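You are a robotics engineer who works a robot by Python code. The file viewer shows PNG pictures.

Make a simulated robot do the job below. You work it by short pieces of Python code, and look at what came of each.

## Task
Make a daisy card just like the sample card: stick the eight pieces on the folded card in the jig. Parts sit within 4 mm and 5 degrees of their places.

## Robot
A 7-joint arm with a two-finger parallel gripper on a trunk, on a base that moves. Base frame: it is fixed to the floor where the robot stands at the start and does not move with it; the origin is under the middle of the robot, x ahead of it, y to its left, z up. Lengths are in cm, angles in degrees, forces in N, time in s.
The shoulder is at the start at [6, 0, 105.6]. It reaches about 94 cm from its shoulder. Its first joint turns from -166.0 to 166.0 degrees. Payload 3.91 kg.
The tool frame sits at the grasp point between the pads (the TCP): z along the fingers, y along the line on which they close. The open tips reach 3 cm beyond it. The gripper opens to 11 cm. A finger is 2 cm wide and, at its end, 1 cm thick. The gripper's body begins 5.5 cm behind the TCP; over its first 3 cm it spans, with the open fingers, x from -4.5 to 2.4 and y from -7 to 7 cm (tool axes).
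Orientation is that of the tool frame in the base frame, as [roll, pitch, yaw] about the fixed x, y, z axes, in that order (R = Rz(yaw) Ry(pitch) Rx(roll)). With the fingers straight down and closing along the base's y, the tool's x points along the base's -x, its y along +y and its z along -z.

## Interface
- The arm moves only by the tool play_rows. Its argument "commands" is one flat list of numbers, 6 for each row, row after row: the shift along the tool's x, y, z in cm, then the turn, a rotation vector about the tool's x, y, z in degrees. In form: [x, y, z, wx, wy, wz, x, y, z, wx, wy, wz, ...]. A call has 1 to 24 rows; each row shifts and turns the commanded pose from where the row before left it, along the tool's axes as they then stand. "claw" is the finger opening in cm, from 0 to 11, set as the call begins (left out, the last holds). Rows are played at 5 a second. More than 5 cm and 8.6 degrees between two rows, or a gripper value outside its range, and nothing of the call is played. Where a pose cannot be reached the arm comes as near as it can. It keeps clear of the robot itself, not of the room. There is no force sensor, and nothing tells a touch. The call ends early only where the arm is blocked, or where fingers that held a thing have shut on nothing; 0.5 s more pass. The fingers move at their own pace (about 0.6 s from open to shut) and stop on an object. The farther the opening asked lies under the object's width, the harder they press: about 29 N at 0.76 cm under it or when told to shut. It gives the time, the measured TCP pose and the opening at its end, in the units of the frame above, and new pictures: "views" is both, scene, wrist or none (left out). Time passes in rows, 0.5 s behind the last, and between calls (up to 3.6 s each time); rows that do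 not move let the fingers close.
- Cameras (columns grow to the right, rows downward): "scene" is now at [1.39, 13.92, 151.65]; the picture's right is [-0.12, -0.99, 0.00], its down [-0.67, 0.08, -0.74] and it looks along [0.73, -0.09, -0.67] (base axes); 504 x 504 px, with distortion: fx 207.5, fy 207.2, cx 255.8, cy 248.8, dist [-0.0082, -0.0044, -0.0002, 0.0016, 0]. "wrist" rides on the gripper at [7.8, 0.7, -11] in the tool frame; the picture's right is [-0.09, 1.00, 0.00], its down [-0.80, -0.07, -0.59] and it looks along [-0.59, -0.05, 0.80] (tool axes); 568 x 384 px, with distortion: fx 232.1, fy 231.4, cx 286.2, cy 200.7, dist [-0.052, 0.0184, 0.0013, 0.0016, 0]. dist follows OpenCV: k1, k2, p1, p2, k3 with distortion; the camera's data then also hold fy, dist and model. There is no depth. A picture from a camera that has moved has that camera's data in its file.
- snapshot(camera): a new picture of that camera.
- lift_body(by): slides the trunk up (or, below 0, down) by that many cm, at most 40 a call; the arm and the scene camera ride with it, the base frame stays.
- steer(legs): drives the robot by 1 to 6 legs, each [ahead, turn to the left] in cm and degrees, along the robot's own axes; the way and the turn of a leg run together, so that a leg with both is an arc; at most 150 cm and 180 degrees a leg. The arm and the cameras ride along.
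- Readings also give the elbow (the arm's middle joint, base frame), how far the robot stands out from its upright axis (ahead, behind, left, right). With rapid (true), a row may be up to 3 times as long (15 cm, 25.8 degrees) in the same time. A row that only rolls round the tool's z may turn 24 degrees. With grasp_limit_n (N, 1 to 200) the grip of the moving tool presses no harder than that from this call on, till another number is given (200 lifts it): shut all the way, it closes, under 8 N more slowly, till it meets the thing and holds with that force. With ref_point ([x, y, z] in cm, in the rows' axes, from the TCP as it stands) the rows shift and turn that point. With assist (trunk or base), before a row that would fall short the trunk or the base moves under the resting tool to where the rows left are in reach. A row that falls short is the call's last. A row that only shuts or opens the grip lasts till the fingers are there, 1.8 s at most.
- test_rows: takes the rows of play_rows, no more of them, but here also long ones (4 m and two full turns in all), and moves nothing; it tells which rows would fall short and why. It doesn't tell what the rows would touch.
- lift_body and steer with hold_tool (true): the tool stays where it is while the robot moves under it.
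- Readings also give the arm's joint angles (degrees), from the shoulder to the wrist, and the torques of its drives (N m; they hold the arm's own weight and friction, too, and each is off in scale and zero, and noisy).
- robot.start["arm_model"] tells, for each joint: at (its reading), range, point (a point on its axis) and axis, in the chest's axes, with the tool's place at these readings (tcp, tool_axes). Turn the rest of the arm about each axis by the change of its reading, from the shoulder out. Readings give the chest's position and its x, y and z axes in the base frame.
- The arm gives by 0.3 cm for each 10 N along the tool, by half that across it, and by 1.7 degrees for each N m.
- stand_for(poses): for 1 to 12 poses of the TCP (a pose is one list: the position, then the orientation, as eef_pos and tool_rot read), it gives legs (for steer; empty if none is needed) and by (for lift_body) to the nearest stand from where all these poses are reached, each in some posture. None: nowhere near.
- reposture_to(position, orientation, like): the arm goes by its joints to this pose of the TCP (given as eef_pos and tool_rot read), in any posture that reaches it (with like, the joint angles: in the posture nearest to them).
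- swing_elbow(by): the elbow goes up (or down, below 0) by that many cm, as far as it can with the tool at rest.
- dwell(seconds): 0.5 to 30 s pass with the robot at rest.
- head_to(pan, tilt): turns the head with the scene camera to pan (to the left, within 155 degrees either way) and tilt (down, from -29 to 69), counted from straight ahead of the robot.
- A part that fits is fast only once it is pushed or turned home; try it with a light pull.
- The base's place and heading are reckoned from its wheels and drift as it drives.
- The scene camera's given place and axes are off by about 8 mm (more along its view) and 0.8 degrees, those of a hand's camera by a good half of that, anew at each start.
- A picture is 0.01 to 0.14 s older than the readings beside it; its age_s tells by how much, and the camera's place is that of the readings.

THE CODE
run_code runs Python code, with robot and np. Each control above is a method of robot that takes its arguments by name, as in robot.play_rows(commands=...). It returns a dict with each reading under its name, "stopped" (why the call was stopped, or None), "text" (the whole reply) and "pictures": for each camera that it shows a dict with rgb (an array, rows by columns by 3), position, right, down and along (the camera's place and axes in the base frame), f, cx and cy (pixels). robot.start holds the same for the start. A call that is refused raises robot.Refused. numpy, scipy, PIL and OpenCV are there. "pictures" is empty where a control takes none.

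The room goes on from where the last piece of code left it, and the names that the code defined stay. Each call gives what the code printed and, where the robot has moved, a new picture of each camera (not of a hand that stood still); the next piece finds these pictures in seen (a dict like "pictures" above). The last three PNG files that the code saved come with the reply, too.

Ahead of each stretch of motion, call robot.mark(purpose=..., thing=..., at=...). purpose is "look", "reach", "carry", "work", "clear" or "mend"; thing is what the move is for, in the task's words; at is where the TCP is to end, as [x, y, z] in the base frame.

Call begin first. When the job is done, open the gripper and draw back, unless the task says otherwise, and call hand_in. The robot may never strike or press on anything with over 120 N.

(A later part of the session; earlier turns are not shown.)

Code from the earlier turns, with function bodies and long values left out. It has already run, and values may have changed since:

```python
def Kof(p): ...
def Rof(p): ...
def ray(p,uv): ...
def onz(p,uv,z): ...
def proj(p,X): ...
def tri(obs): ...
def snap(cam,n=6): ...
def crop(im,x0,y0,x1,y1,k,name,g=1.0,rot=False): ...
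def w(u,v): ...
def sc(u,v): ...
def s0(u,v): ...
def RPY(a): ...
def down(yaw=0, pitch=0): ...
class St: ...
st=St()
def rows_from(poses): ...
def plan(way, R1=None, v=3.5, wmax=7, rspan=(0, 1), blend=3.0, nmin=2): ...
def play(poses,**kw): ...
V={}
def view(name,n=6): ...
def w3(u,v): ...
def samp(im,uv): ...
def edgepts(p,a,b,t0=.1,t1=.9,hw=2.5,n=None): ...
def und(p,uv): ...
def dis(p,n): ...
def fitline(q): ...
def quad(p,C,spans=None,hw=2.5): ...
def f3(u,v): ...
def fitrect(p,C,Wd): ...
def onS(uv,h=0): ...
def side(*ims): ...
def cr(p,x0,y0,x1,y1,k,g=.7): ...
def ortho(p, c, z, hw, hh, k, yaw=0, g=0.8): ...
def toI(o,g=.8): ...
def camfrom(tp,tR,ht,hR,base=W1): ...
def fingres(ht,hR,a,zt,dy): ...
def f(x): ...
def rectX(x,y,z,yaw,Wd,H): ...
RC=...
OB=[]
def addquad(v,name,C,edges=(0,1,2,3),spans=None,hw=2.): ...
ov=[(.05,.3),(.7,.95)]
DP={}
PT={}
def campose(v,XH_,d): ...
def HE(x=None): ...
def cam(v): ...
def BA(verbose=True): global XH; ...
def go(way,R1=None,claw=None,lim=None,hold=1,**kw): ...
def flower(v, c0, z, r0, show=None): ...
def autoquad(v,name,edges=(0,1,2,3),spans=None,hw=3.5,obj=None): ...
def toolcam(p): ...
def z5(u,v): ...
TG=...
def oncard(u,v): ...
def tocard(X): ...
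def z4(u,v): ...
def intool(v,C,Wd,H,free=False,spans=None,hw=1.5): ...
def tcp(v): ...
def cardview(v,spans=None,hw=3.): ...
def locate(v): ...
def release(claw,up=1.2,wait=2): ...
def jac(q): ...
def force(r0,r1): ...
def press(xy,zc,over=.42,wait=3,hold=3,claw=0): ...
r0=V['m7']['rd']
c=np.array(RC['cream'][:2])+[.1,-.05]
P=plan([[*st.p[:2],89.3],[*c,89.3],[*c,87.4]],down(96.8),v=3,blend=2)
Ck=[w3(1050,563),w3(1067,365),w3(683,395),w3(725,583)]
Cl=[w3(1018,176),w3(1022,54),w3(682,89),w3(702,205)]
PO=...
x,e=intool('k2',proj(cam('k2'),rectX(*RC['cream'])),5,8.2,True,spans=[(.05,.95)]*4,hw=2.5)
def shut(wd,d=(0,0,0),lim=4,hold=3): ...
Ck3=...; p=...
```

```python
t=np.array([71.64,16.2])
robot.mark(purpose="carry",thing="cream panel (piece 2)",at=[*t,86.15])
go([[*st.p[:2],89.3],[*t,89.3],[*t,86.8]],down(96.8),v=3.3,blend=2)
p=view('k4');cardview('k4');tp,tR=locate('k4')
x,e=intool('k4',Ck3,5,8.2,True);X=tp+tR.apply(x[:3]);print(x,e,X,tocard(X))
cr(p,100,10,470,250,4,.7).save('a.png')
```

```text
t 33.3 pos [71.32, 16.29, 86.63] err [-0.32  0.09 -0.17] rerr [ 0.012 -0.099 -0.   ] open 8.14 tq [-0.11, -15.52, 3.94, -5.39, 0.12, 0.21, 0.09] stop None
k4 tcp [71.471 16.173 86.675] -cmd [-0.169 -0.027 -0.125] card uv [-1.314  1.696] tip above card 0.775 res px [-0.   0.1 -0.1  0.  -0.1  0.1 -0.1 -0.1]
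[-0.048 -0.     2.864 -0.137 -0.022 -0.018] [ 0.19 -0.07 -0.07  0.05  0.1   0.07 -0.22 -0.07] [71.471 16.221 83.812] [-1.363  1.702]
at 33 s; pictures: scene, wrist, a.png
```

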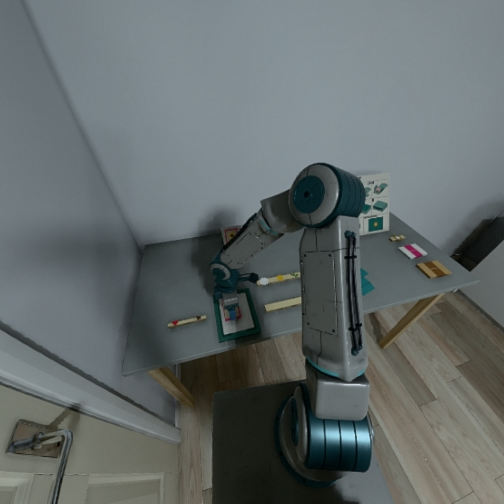

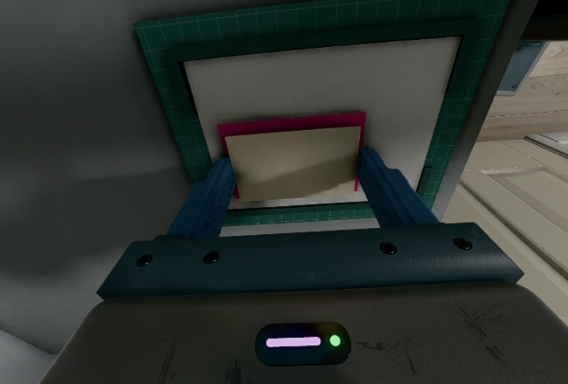

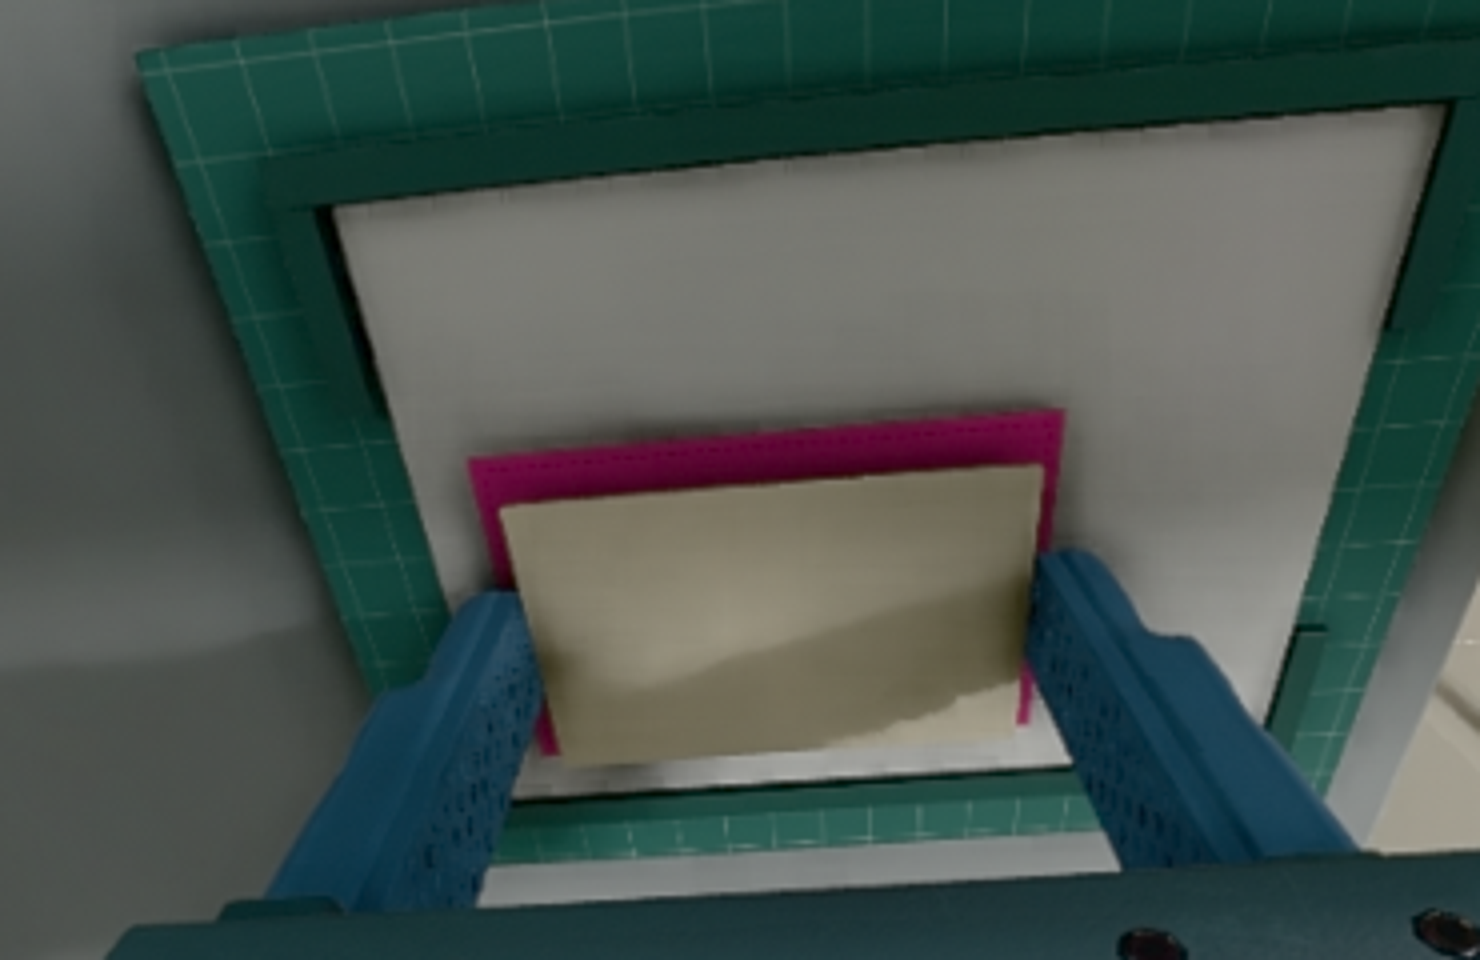

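```python
def duv(du,dv): return np.r_[oncard(du,dv)-oncard(0,0),0]
def setdown(d,z,R=None):
    R=st.R if R is None else R;a=st.p+d;z0=st.p[2]
    return play([(np.r_[a[:2],z0+(z-z0)*f],R) for f in (.2,.5,.8,1,1)])
setdown(duv(.17,.09),86.07)
p=view('k5');cardview('k5');tp,tR=locate('k5')
x,e=intool('k5',Ck3,5,8.2,True);X=tp+tR.apply(x[:3]);print(x,e,X,tocard(X))
cr(p,100,10,470,250,4,.7).save('a.png')
```

```text
t 34.3 pos [71.49, 16.08, 86.15] err [-0.259  0.038  0.08 ] rerr [ 0.012 -0.099 -0.   ] open 8.14 tq [1.26, -14.06, 2.97, -4.05, -0.02, 0.34, 0.09] stop None
k5 tcp [71.704 15.991 86.219] -cmd [-0.045 -0.05   0.149] card uv [-1.107  1.906] tip above card 0.318 res px [ 0.   0.  -0.1  0.1 -0.1  0.1 -0.2  0. ]
[-0.054  0.005  2.847  0.144 -0.083  0.074] [ 0.1  -0.01 -0.03 -0.02  0.09  0.09 -0.17 -0.07] [71.699 16.047 83.372] [-1.163  1.907]
at 34 s; pictures: scene, wrist, a.png
```

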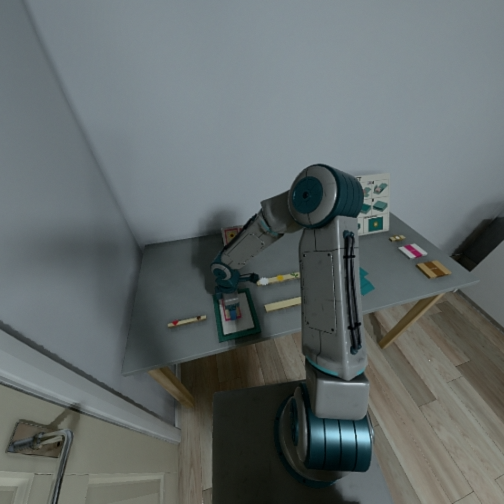

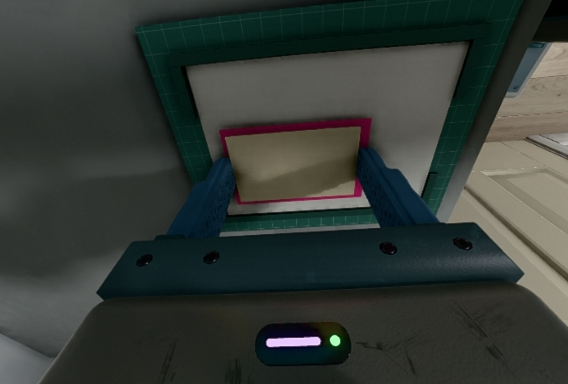

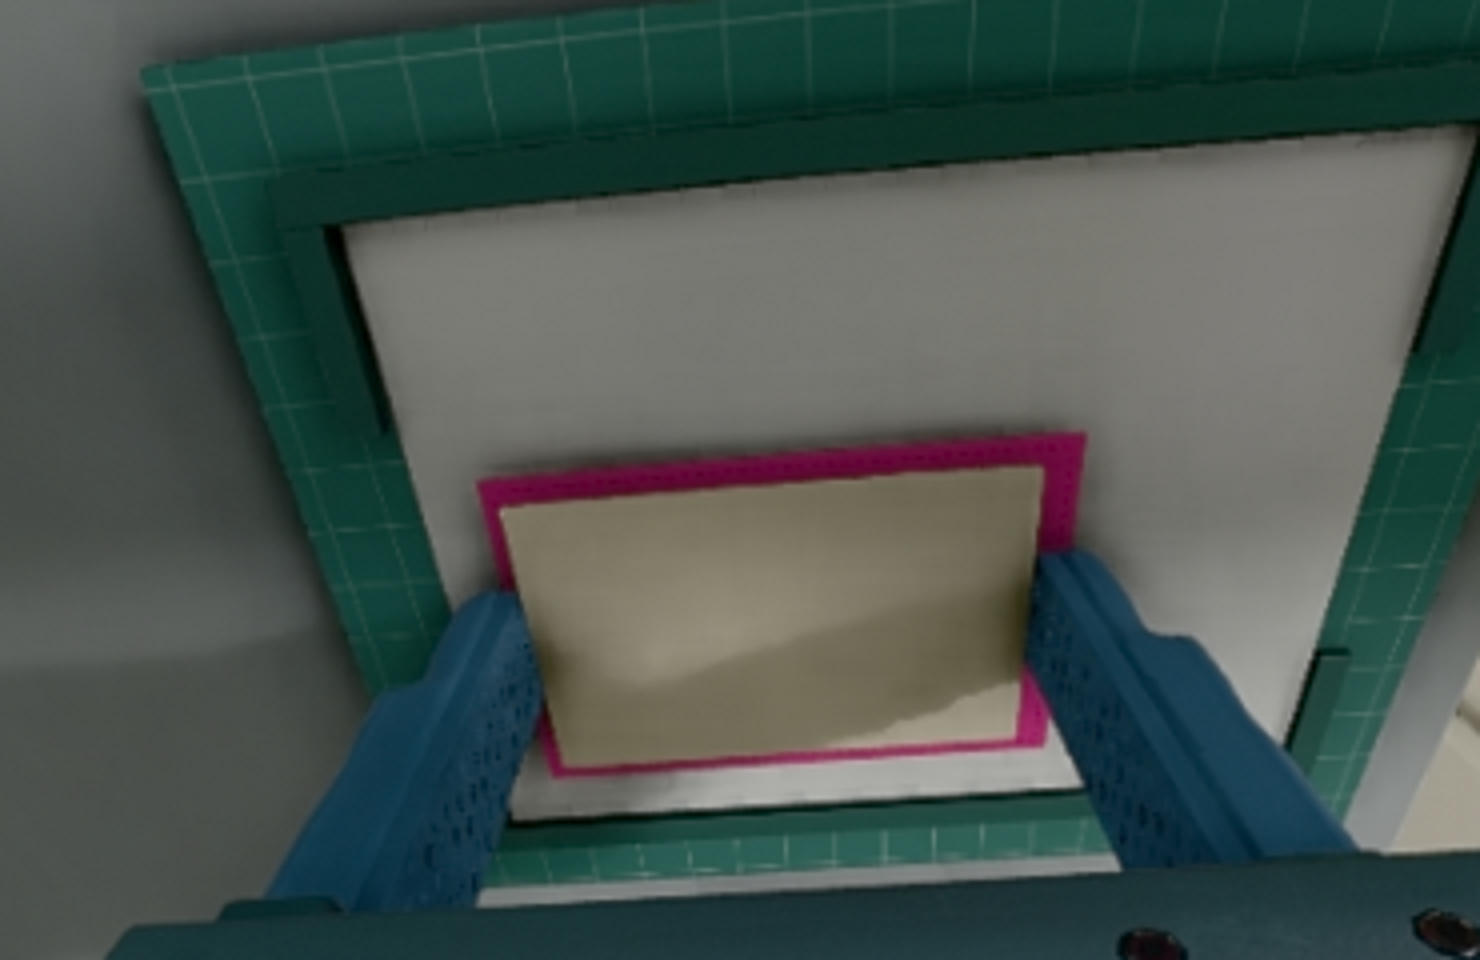

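```python
robot.mark(purpose="clear",thing="cream panel (piece 2)",at=list(st.p+[0,0,1.2]))
release(8.9)
p=view('k6');cardview('k6');tp,tR=locate('k6')
RC['creamP']=[*oncard(-1.16,1.9),83.34,6.8,5,8.2]
def rectpose(v,name,spans=None,hw=2.):
    tp,tR=tcp(v);x,e=intool(v,proj(cam(v),rectX(*RC[name])),*RC[name][4:6],True,spans=spans,hw=hw);X=tp+tR.apply(x[:3]);print(name,x,e,'z',X[2].round(3),'uv',tocard(X));return x,X
x,X=rectpose('k6','creamP');rectpose('k6','magP',hw=1.2)
assert np.linalg.norm(tocard(X)-TG['cream'])<.22
robot.mark(purpose="work",thing="press the cream panel onto the mat",at=[71.7,16.05,86.38])
press(st.p[:2]+[-.05,0],86.38,over=.6,wait=4,hold=4)
p=view('k7');full={0:[(.1,.9)],1:[(.05,.95)],2:[(.3,.7)],3:[(.03,.17),(.6,.95)]};cardview('k7',full);tp,tR=locate('k7')
cr(p,100,10,470,250,4,.7).save('a.png')
```

```text
t 35.7 pos [71.47, 16.06, 87.11] err [-0.279  0.018 -0.16 ] rerr [ 0.012 -0.099 -0.   ] open 8.94 tq [0.26, -15.44, 3.93, -5.38, 0.09, 0.17, 0.05] stop None
k6 tcp [71.47  15.962 87.124] -cmd [-0.28  -0.079 -0.146] card uv [-1.106  1.67 ] tip above card 1.223 res px [-0.   0.   0.  -0.1 -0.2  0.2 -0.1  0. ]
creamP [-0.054 -0.235  3.737 -0.021 -0.188 -0.077] [-0.06  0.05  0.04 -0.07  0.01  0.05  0.   -0.03] z 83.387 uv [-1.161  1.913]
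magP [-0.063 -0.091  3.958  0.591 -0.063  0.332] [-0.19  0.02  0.03  0.07 -0.2  -0.23  0.4   0.17] z 83.166 uv [-1.171  1.77 ]
t 38.9 pos [71.51, 15.95, 86.31] err [-0.189 -0.092  0.53 ] rerr [ 0.147 -0.385  0.1  ] open 0.0 tq [0.44, -10.03, 1.2, -2.12, -0.04, 0.07, 0.13] stop None
force [ -0.345  -0.837 -15.982]
k7 tcp [71.447 15.908 86.415] -cmd [-0.253 -0.134  0.635] card uv [-1.054  1.641] tip above card 0.514 res px [ 0.1 -0.   0.  -0.1 -0.   0.1 -0.1 -0.   0.  -0. ]
at 39 s; pictures: scene, wrist, a.png
```

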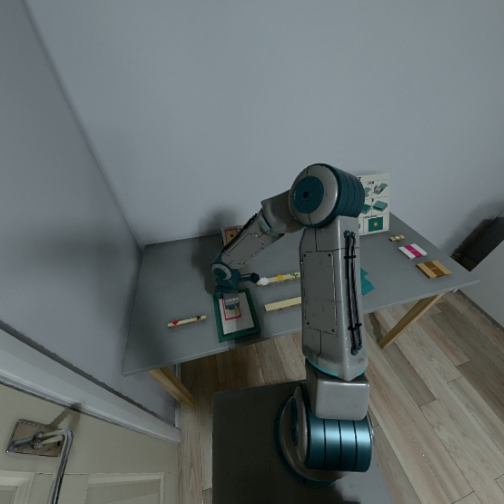

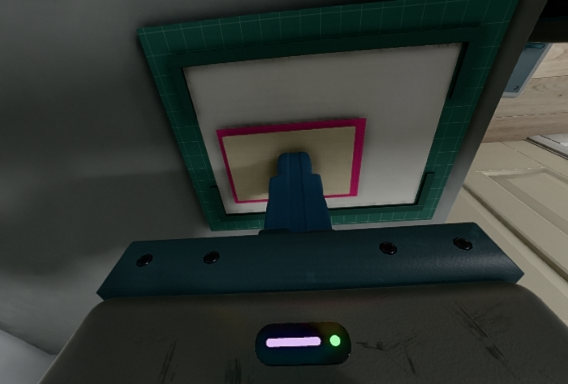

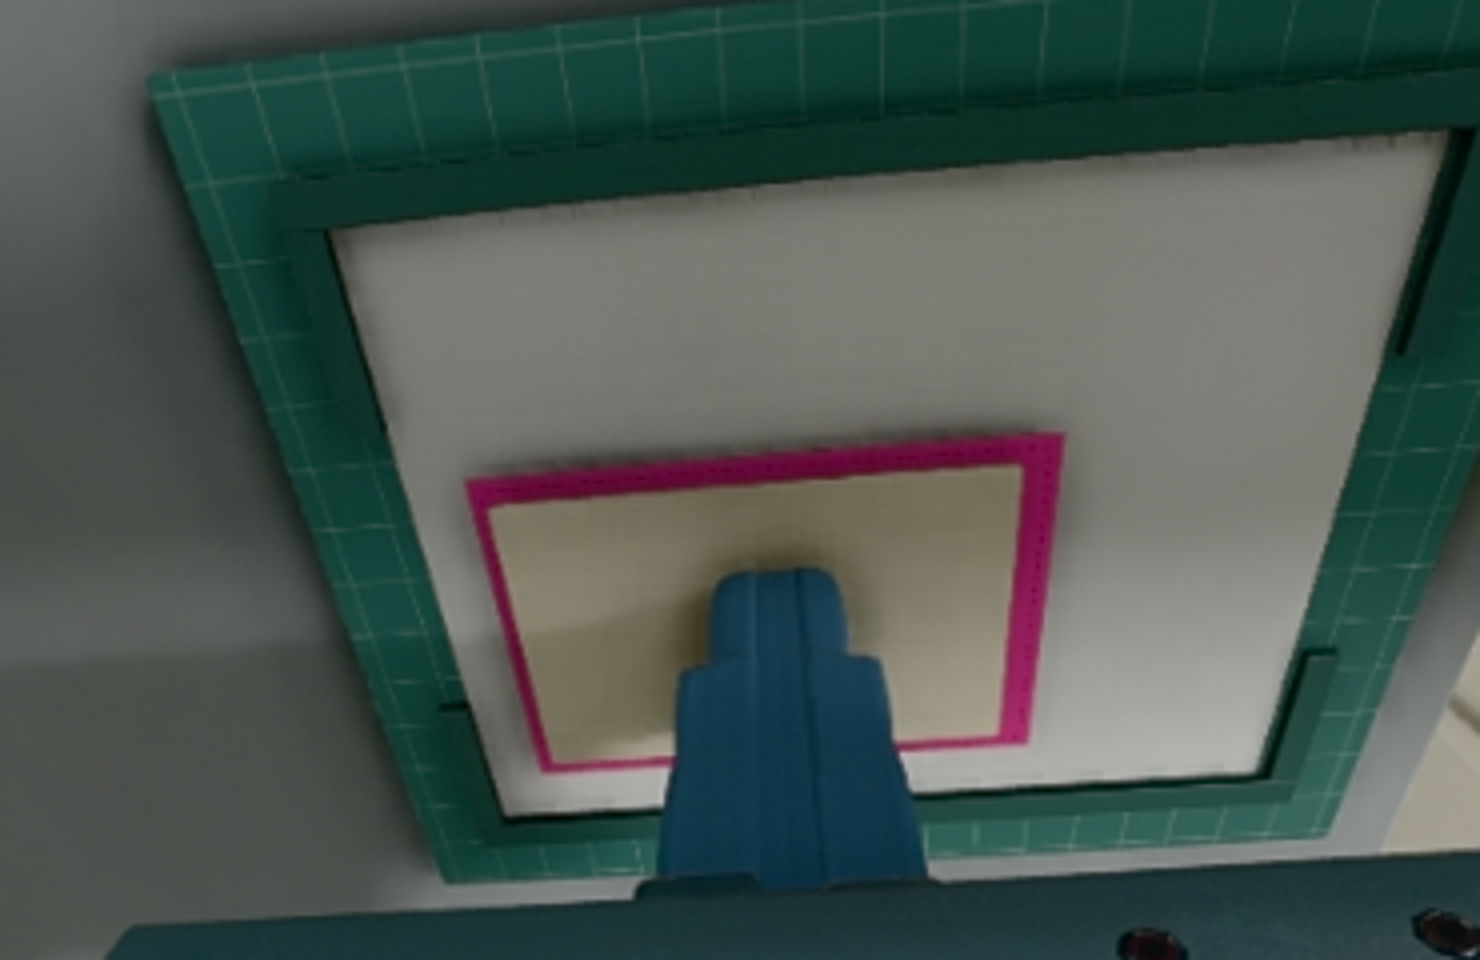

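```python
robot.mark(purpose="work",thing="light pull on the cream panel to check that the layers stick",at=[71.75,16.05,86.45])
xy=st.p[:2]+[.15,.05]
play([(np.r_[st.p[:2],z],st.R) for z in (86.4,87.1)])
play([(np.r_[xy,z],st.R) for z in (87.2,87.2,87.2,87.0,86.6,86.3,86.25)],claw=9.0)
p=view('k8');cardview('k8');locate('k8');x,X=rectpose('k8','creamP',hw=1.5)
cr(p,100,10,470,250,4,.7).save('a.png')
```

```text
t 39.7 pos [71.62, 15.96, 87.13] err [-0.079 -0.082  0.03 ] rerr [ 0.111 -0.087 -0.   ] open 0.0 tq [0.67, -15.63, 4.2, -5.35, 0.05, 0.15, 0.09] stop None
t 41.4 pos [71.71, 15.96, 86.14] err [-0.139 -0.132 -0.11 ] rerr [ 0.012 -0.099  0.1  ] open 9.03 tq [-0.14, -15.53, 3.89, -5.14, -0.05, -0.03, 0.19] stop None
k8 tcp [71.596 15.979 86.23 ] -cmd [-0.253 -0.112 -0.02 ] card uv [-1.107  1.798] tip above card 0.329 res px [ 0.  -0.   0.  -0.1 -0.1  0.2 -0.1  0. ]
creamP [-0.054 -0.111  2.851 -0.113 -0.189 -0.08 ] [-0.04  0.05  0.03 -0.08  0.04  0.08 -0.04 -0.05] z 83.379 uv [-1.162  1.914]
at 41 s; pictures: scene, wrist, a.png
```

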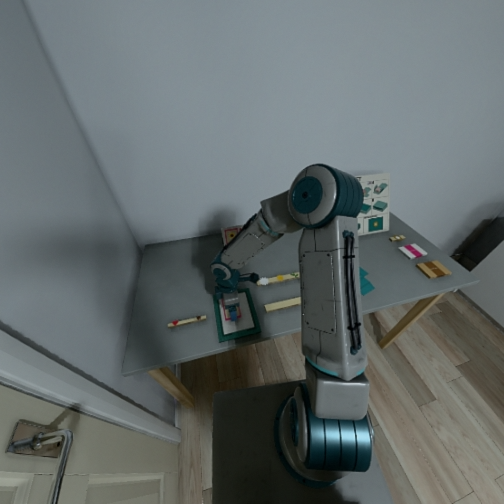

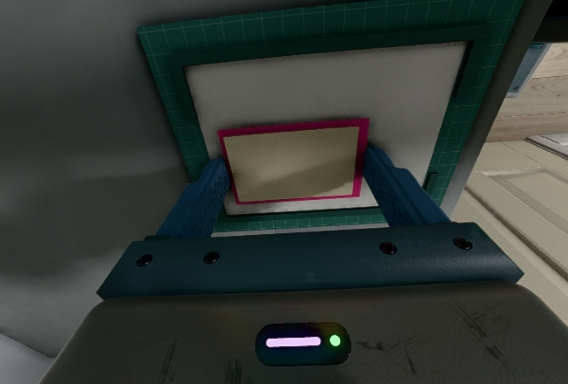

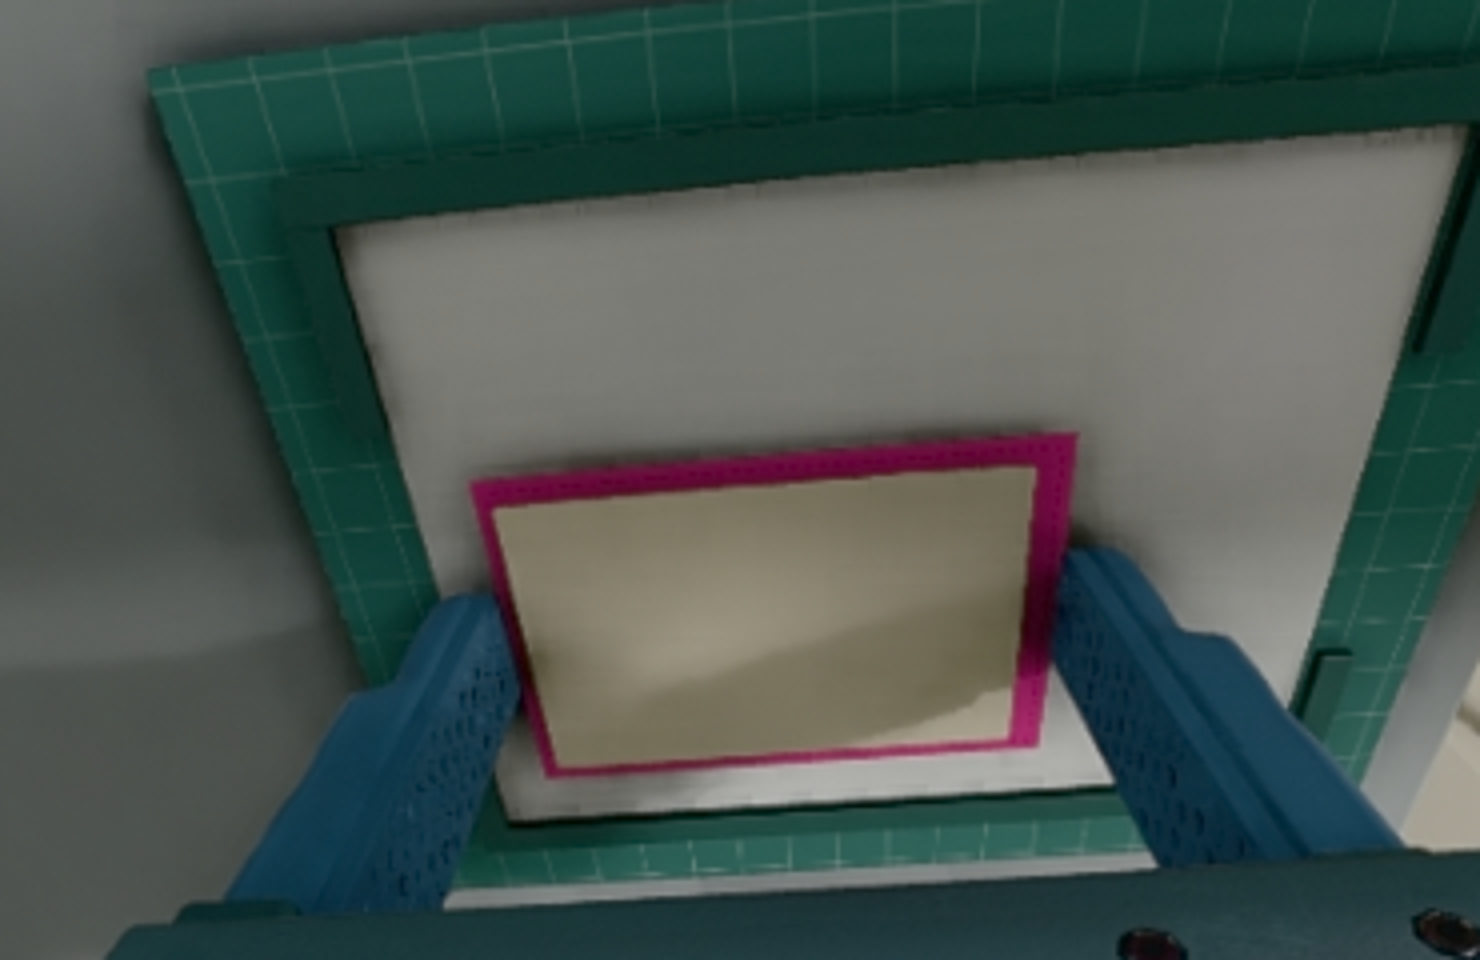

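```python
q=st.p+[.04,0,0]
play([(q,st.R)]*4+[(q+[0,0,.15],st.R),(q+[0,0,.33],st.R),(q+[0,0,.33],st.R)],claw=7.4,grasp_limit_n=4)
p=view('k9');cardview('k9');locate('k9');x,X=rectpose('k9','creamP',hw=1.5)
cr(p,100,10,470,250,4,.7).save('a.png')
```

```text
t 43.6 pos [71.76, 16.07, 86.58] err [-0.129 -0.022  0.   ] rerr [ 0. -0.  0.] open 8.13 tq [0.01, -15.75, 4.0, -5.15, 0.02, 0.09, 0.06] stop None
k9 tcp [71.723 15.994 86.558] -cmd [-0.166 -0.098 -0.022] card uv [-1.107  1.925] tip above card 0.658 res px [-0.   0.  -0.  -0.  -0.   0.1 -0.1 -0. ]
creamP [-0.025  0.054  2.87   2.622  1.062  0.449] [-0.46  0.62  0.27 -0.79  0.32  0.64 -0.24 -0.43] z 83.688 uv [-1.133  1.874]
at 44 s; pictures: scene, wrist, a.png
```

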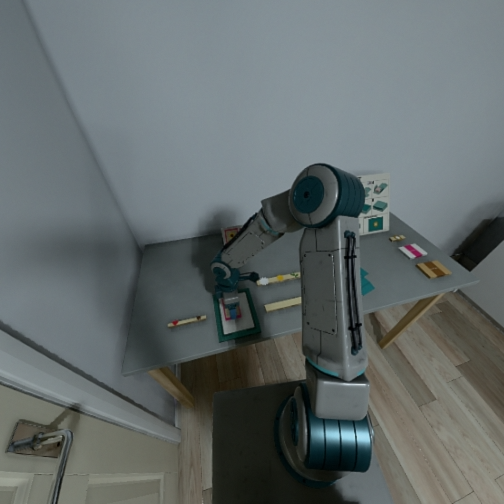

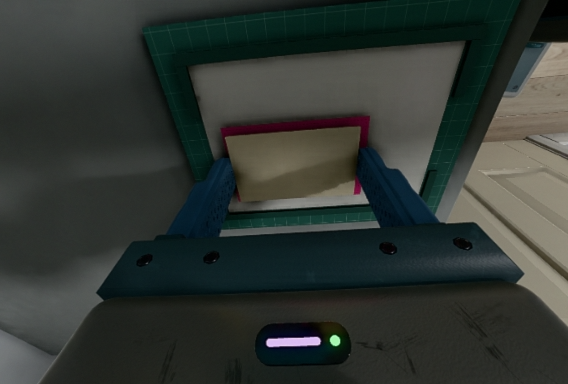

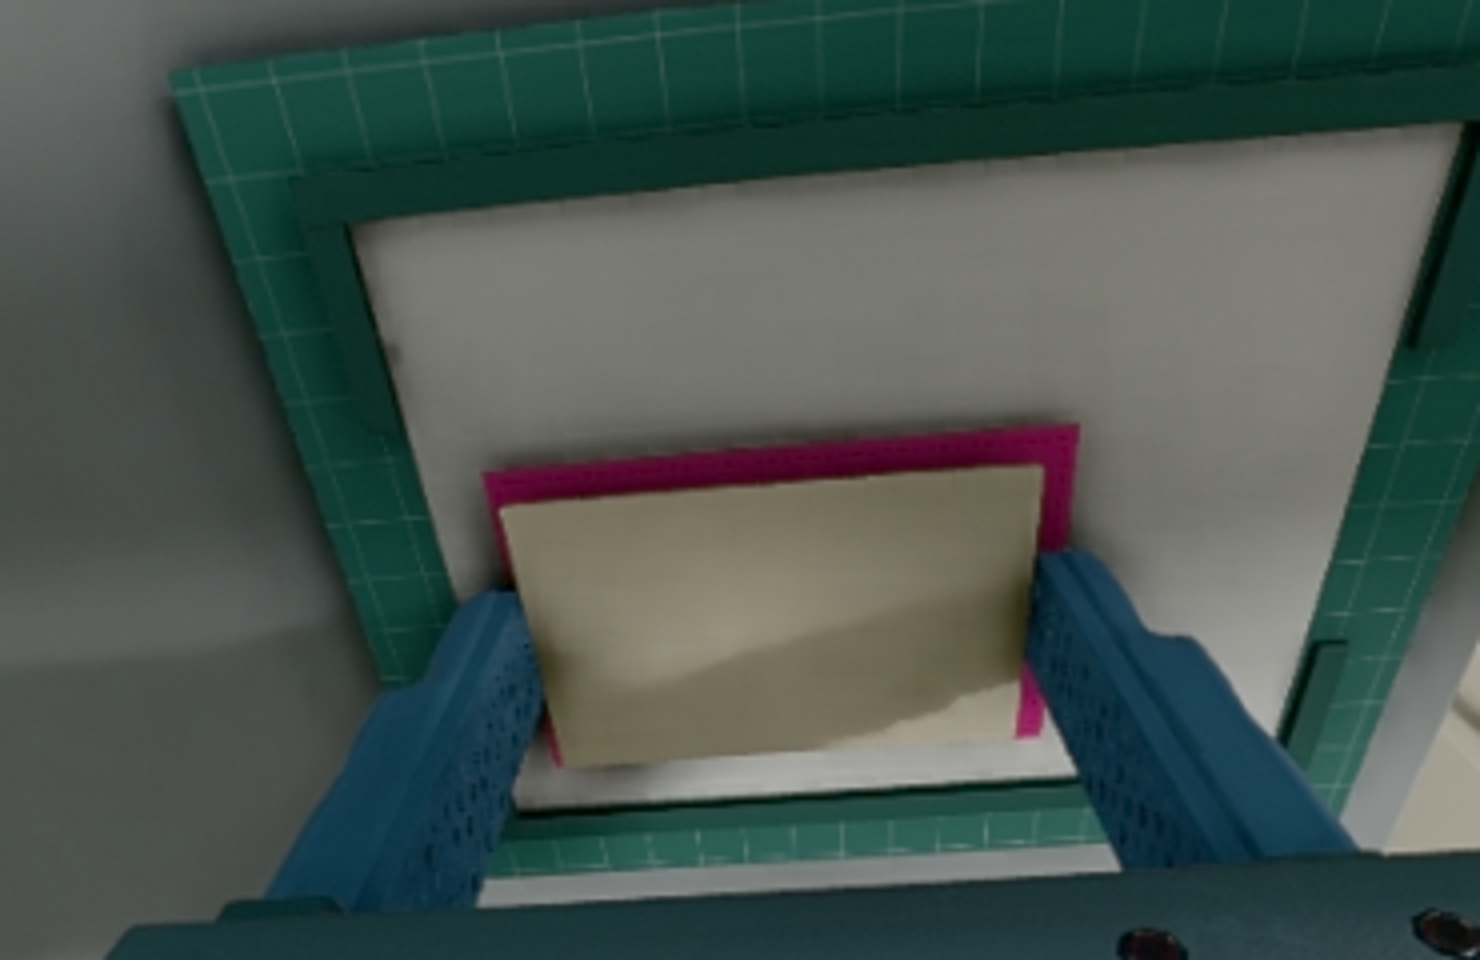

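```python
print(intool('k9',Ck3,5,8.2,True))
ims=[]
for v in ('m4','m5','m7','m8','k4','k5','k6','k7','k8','k9'):
    c=cam(v);z=RC['card'][2]
    def E(a,b,z=z-.1,hw=3):
        A=proj(c,[np.r_[oncard(*a),z],np.r_[oncard(*b),z]]);return np.median(tocard(onz(c,edgepts(V[v],A[0],A[1],hw=hw),z)),0)
    print(v,'jig top v',E((6.5,9.25),(2,9.25))[1].round(3),'jig right u',E((7.15,8),(7.15,5))[0].round(3),E((7.15,-2),(7.15,-6))[0].round(3),'dp',DP[v][:3], 'meas',V[v]['tp'],V[v]['rd']['joint torques'])
    if v in('m5','m8','k5','k7','k8','k9'):ims.append(toI(ortho(c,oncard(4.5,0),z,3,10,45,RC['card'][3]),.5))
side(*ims).save('a.png')
```

```text
(array([-0.045, -0.015,  2.843, -0.882, -0.336, -0.058]), array([ 0.34, -0.23, -0.17,  0.27,  0.01, -0.12, -0.16,  0.05]))
m4 jig top v 9.324 jig right u 7.215 7.232 dp [-0.053 -0.03   0.018] meas [71.72 15.93 87.06] [0.46, -15.24, 4.01, -4.84, -0.03, 0.05, 0.18]
m5 jig top v 9.313 jig right u 7.033 7.047 dp [ 0.008 -0.109 -0.024] meas [71.52 16.1  85.99] [-0.25, -15.05, 3.45, -4.75, 0.15, 0.09, 0.09]
m7 jig top v 9.418 jig right u 7.044 7.055 dp [ 0.117 -0.018 -0.025] meas [71.62 16.19 86.83] [0.42, -16.05, 4.21, -5.01, 0.03, 0.08, 0.12]
m8 jig top v 9.406 jig right u 7.047 7.071 dp [ 0.119 -0.096  0.003] meas [71.54 16.31 86.08] [0.92, -12.81, 2.2, -3.34, -0.08, 0.29, 0.14]
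k4 jig top v 9.42 jig right u 7.204 7.099 dp [ 0.037 -0.078  0.049] meas [71.32 16.29 86.63] [-0.11, -15.52, 3.94, -5.39, 0.12, 0.21, 0.09]
k5 jig top v 9.406 jig right u 7.206 7.046 dp [ 0.152 -0.013  0.1  ] meas [71.49 16.08 86.15] [1.26, -14.06, 2.97, -4.05, -0.02, 0.34, 0.09]
k6 jig top v 9.236 jig right u 7.182 7.133 dp [-0.044 -0.029  0.006] meas [71.47 16.06 87.11] [0.26, -15.44, 3.93, -5.38, 0.09, 0.17, 0.05]
k7 jig top v 9.227 jig right u 7.172 7.113 dp [-0.077 -0.031  0.069] meas [71.51 15.95 86.31] [0.44, -10.03, 1.2, -2.12, -0.04, 0.07, 0.13]
k8 jig top v 9.234 jig right u 7.18 7.061 dp [-0.1   -0.015  0.069] meas [71.71 15.96 86.14] [-0.14, -15.53, 3.89, -5.14, -0.05, -0.03, 0.19]
k9 jig top v 9.245 jig right u 7.165 7.072 dp [-0.059 -0.013  0.036] meas [71.76 16.07 86.58] [0.01, -15.75, 4.0, -5.15, 0.02, 0.09, 0.06]
at 44 s; pictures: a.png
```

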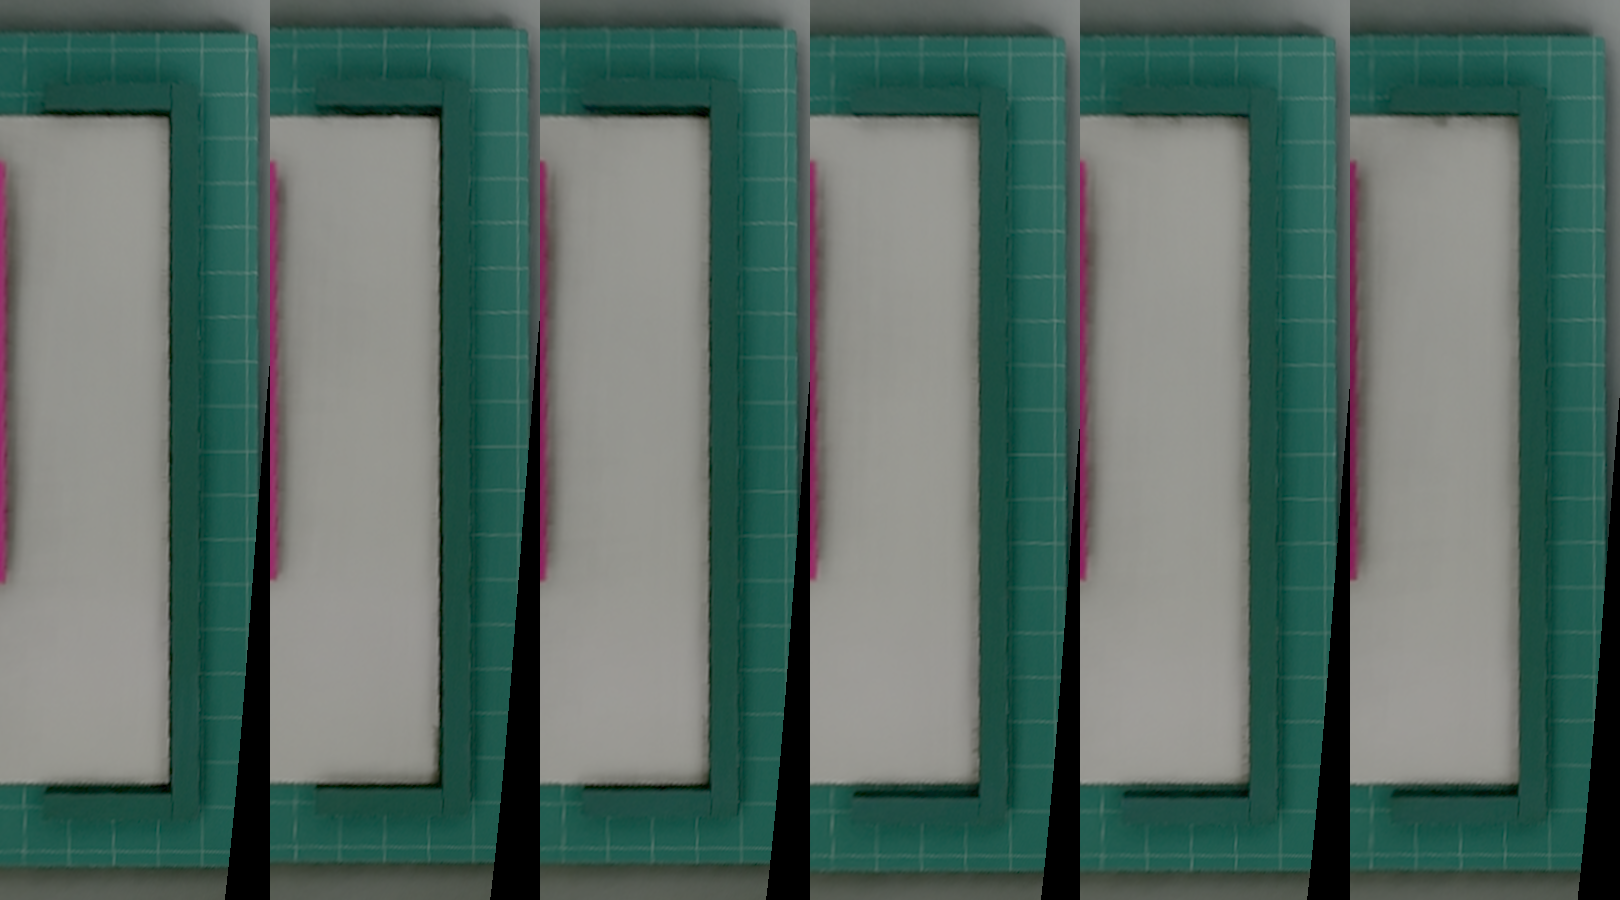

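```python
robot.mark(purpose="mend",thing="cream panel: lift clear and seat it again",at=[71.65,16.05,86.2])
a=st.p+duv(-.04,-.13)
play([(np.r_[a[:2],z],st.R) for z in (87.2,88.2,88.7,88.3,87.4,86.8,86.45,86.4,86.4)])
p=view('k10');cardview('k10');tp,tR=locate('k10')
x,e=intool('k10',Ck3,5,8.2,False);X=tp+tR.apply(x[:3]);print(x,e,X,tocard(X))
cr(p,100,10,470,250,4,.7).save('a.png')
```

```text
t 45.6 pos [71.57, 16.12, 86.35] err [-0.186  0.004 -0.05 ] rerr [-0.012  0.099  0.1  ] open 8.13 tq [0.72, -16.51, 3.86, -4.99, 0.0, 0.02, 0.12] stop None
k10 tcp [71.522 16.007 86.376] -cmd [-0.233 -0.109 -0.024] card uv [-1.144  1.727] tip above card 0.475 res px [ 0.   0.  -0.  -0.1 -0.1  0.2 -0.2  0. ]
[-0.054  0.002  2.787  0.    -0.     0.051] [ 0.49 -0.68  0.24  0.54 -0.17  0.64 -0.59 -0.74] [71.513 16.06  83.588] [-1.197  1.724]
at 46 s; pictures: scene, wrist, a.png
```

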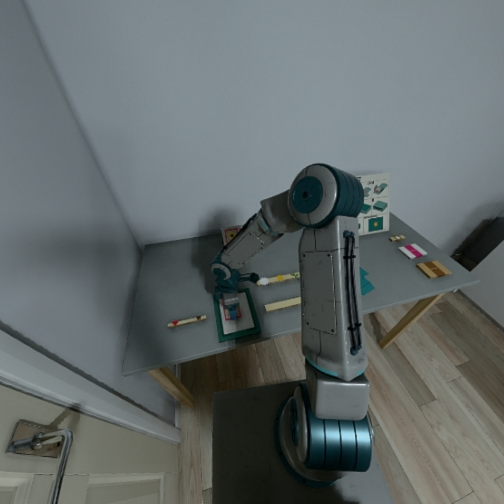

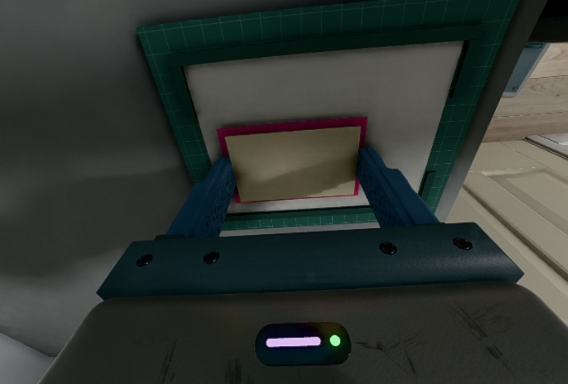

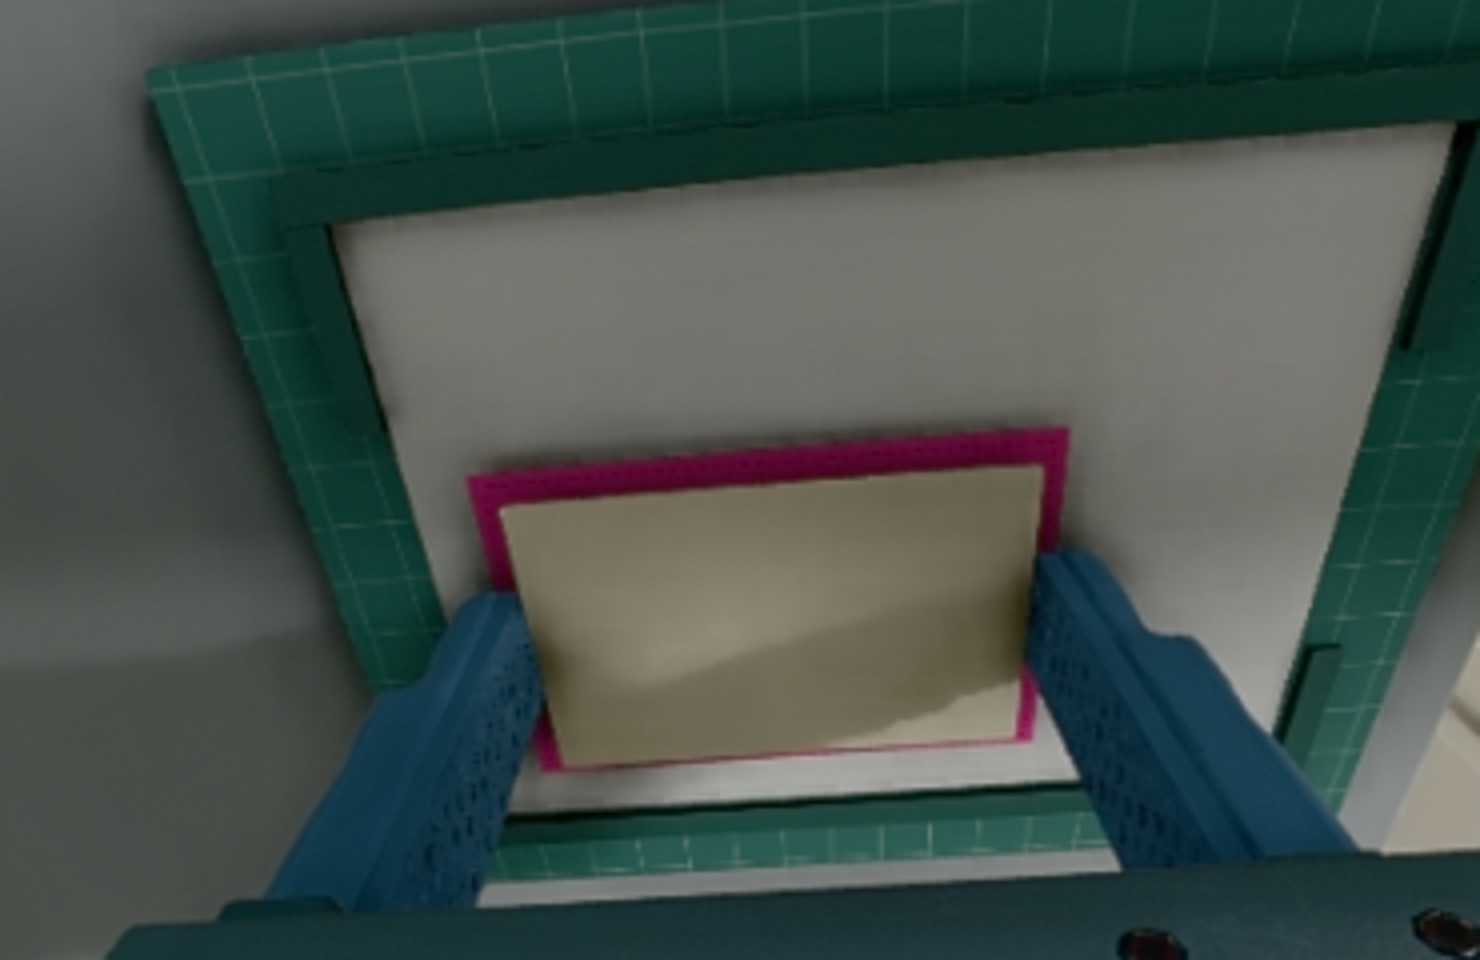

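```python
play([(st.p+[0,0,-.16],st.R)])
release(8.9,up=1.0)
p=view('k11');cardview('k11');tp,tR=locate('k11')
RC['creamP']=[*oncard(-1.2,1.75),83.38,6.8,5,8.2]
x,X=rectpose('k11','creamP',hw=1.5)
assert np.linalg.norm(tocard(X)-TG['cream'])<.2
robot.mark(purpose="work",thing="press the cream panel home",at=[71.65,16.05,86.38])
press(st.p[:2],86.40,over=1.25,wait=3,hold=13)
p=view('k12');cardview('k12',full);tp,tR=locate('k12');rectpose('k12','creamP',hw=1.5,spans=[(.1,.9)]*3+[(.02,.22)])
cr(p,100,10,470,250,4,.7).save('a.png')
```

```text
t 46.2 pos [71.59, 16.1, 86.12] err [-0.166 -0.016 -0.12 ] rerr [-0.012  0.099  0.1  ] open 8.13 tq [0.35, -15.87, 3.9, -5.51, 0.15, 0.15, 0.1] stop None
t 47.6 pos [71.53, 16.1, 87.11] err [-0.226 -0.016 -0.13 ] rerr [-0.099 -0.012  0.1  ] open 8.95 tq [0.34, -15.79, 3.89, -4.89, 0.03, 0.13, 0.13] stop None
k11 tcp [71.769 16.012 87.165] -cmd [ 0.013 -0.105 -0.075] card uv [-1.119  1.973] tip above card 1.265 res px [ 0.1 -0.   0.1 -0.1 -0.1  0.1 -0.1  0. ]
creamP [-0.133  0.257  3.757  1.088 -1.5    0.204] [ 0.21 -0.01 -0.05 -0.09  0.25  0.26 -0.44 -0.19] z 83.408 uv [-1.248  1.718]
t 52.4 pos [71.64, 16.14, 86.35] err [-0.116  0.024  1.2  ] rerr [-0.051 -0.409  0.2  ] open 0.01 tq [-0.36, -4.75, 0.13, -0.02, 0.04, -0.6, 0.12] stop None
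force [  1.17    2.18  -32.248]
k12 tcp [71.727 16.071 86.396] -cmd [-0.029 -0.045  1.246] card uv [-1.183  1.938] tip above card 0.495 res px [ 0.1 -0.   0.1 -0.3 -0.   0.  -0.   0.  -0.1 -0.1]
creamP [0.044 0.372 3.044 7.04  4.048 0.712] [-2.25  3.01  1.04 -3.22  0.67  1.96  0.17 -1.53] z 83.349 uv [-1.133  1.587]
at 52 s; pictures: scene, wrist, a.png
```

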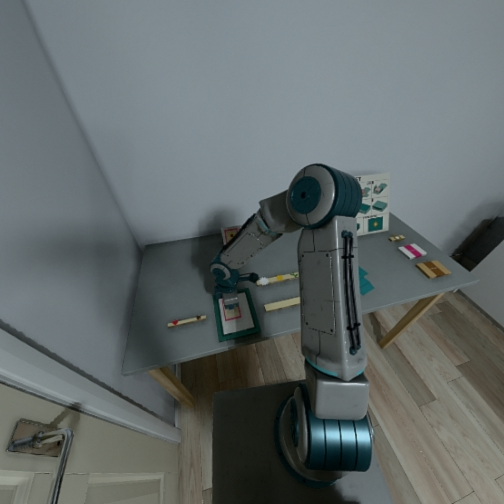

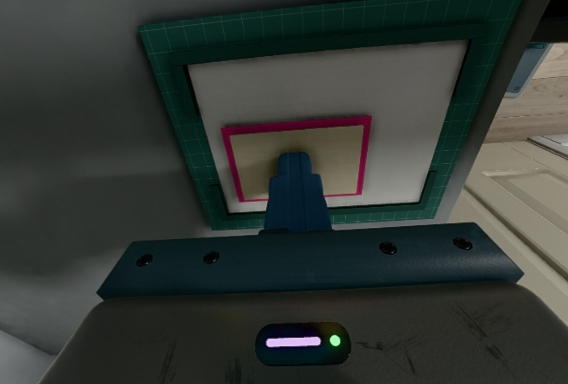

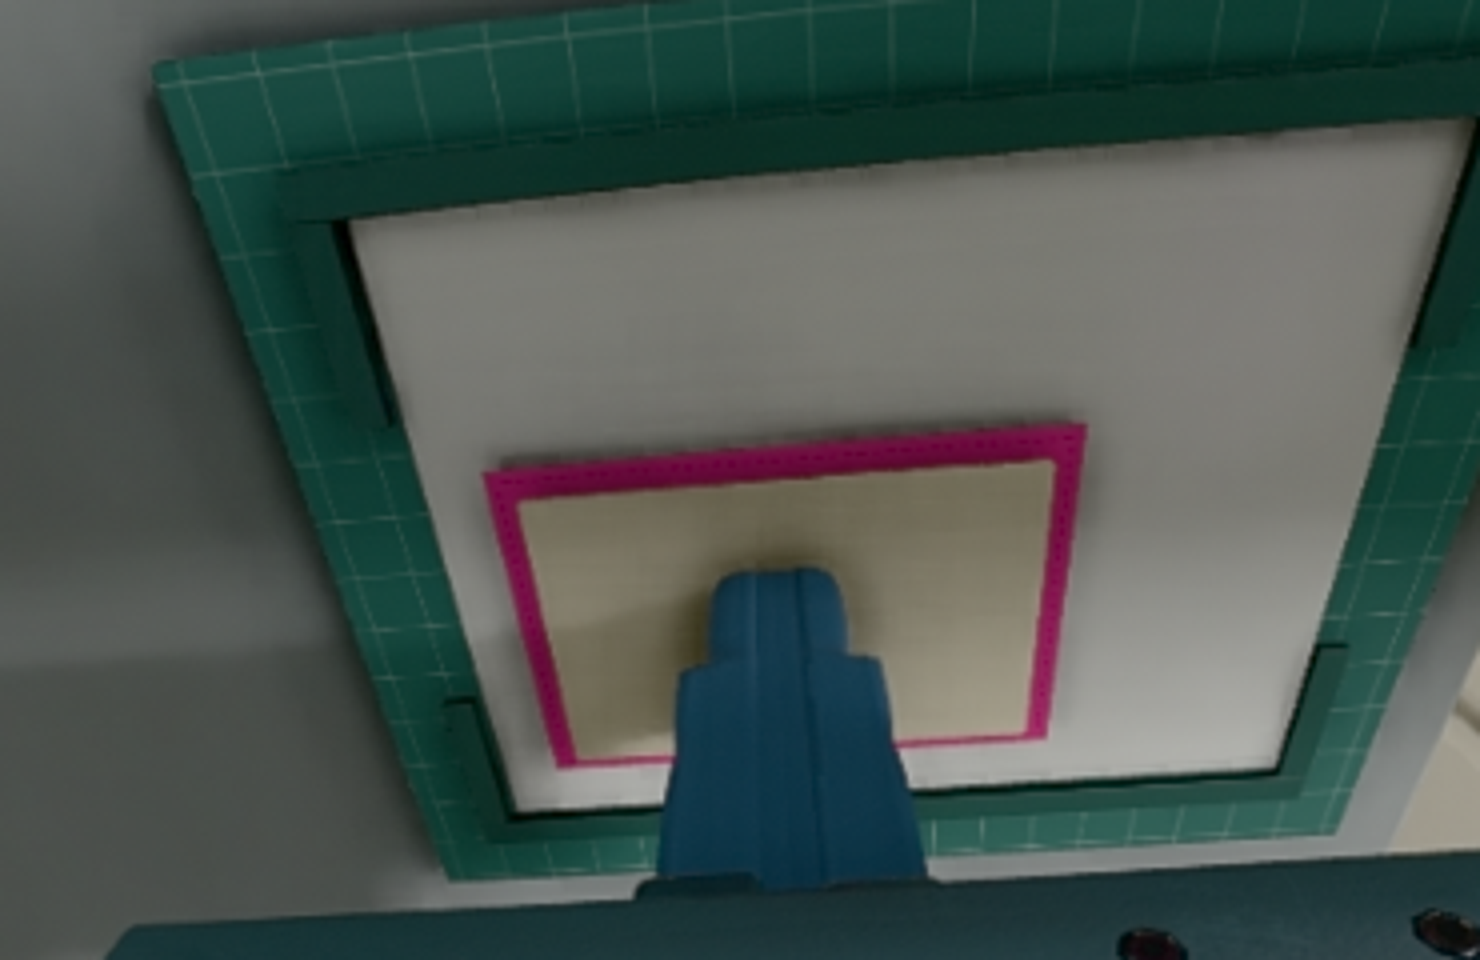

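```python
robot.mark(purpose="work",thing="light pull on the cream panel to check that it holds",at=[71.5,16.1,86.55])
xy=st.p[:2]+[-.12,0]
play([(np.r_[st.p[:2],z],st.R) for z in (85.8,86.4,87.1)])
play([(np.r_[xy,z],st.R) for z in (87.2,87.2,87.2,87.0,86.6,86.35,86.32)],claw=8.9)
p=view('k13');cardview('k13');locate('k13');x,X=rectpose('k13','creamP',hw=1.2)
cr(p,100,10,470,250,4,.7).save('a.png')
if abs(x[1])<.2:
    q=st.p+st.R.apply([0,x[1]*.7,0])
    play([(q,st.R)]*5,claw=7.4,grasp_limit_n=2.5)
    p=view('k14');cardview('k14');locate('k14')
    play([(q+[0,0,z],st.R) for z in (.08,.16,.25,.25)])
    p=view('k15');cardview('k15');locate('k15')
    cr(p,100,10,470,250,4,.7).save('b.png')
```

```text
t 53.4 pos [71.71, 16.04, 87.02] err [-0.046 -0.076 -0.08 ] rerr [-0.111  0.087 -0.   ] open 0.01 tq [0.15, -15.59, 4.02, -5.12, -0.01, 0.08, 0.12] stop None
t 55.1 pos [71.54, 16.16, 86.18] err [-0.096  0.044 -0.14 ] rerr [-0.099 -0.012 -0.   ] open 8.9 tq [-0.09, -15.99, 3.99, -5.22, -0.05, -0.02, 0.14] stop None
k13 tcp [71.626 16.054 86.245] -cmd [-0.009 -0.062 -0.075] card uv [-1.178  1.836] tip above card 0.344 res px [ 0.1 -0.   0.2 -0.3 -0.1  0.1 -0.2  0. ]
creamP [-0.073  0.098  2.845 -0.156 -1.262 -0.026] [ 0.38 -0.19 -0.16  0.18  0.13  0.04 -0.34 -0.06] z 83.4 uv [-1.247  1.738]
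t 56.9 pos [71.51, 16.1, 86.19] err [-0.058 -0.008 -0.13 ] rerr [-0.099 -0.012 -0.   ] open 8.15 tq [0.23, -16.11, 3.87, -5.02, 0.04, 0.13, 0.13] stop None
k14 tcp [71.545 15.969 86.219] -cmd [-0.023 -0.139 -0.101] card uv [-1.103  1.745] tip above card 0.319 res px [ 0.  -0.  -0.  -0.  -0.   0.1 -0.1  0. ]
t 57.9 pos [71.47, 16.04, 86.4] err [-0.098 -0.068 -0.17 ] rerr [-0.099 -0.012 -0.   ] open 8.15 tq [0.81, -16.55, 4.07, -5.5, 0.12, 0.18, 0.04] stop None
k15 tcp [71.54  15.981 86.216] -cmd [-0.028 -0.127 -0.354] card uv [-1.116  1.742] tip above card 0.315 res px [ 0.1  0.  -0.  -0.   0.   0.1 -0.1  0. ]
at 58 s; pictures: scene, wrist, a.png, b.png
```

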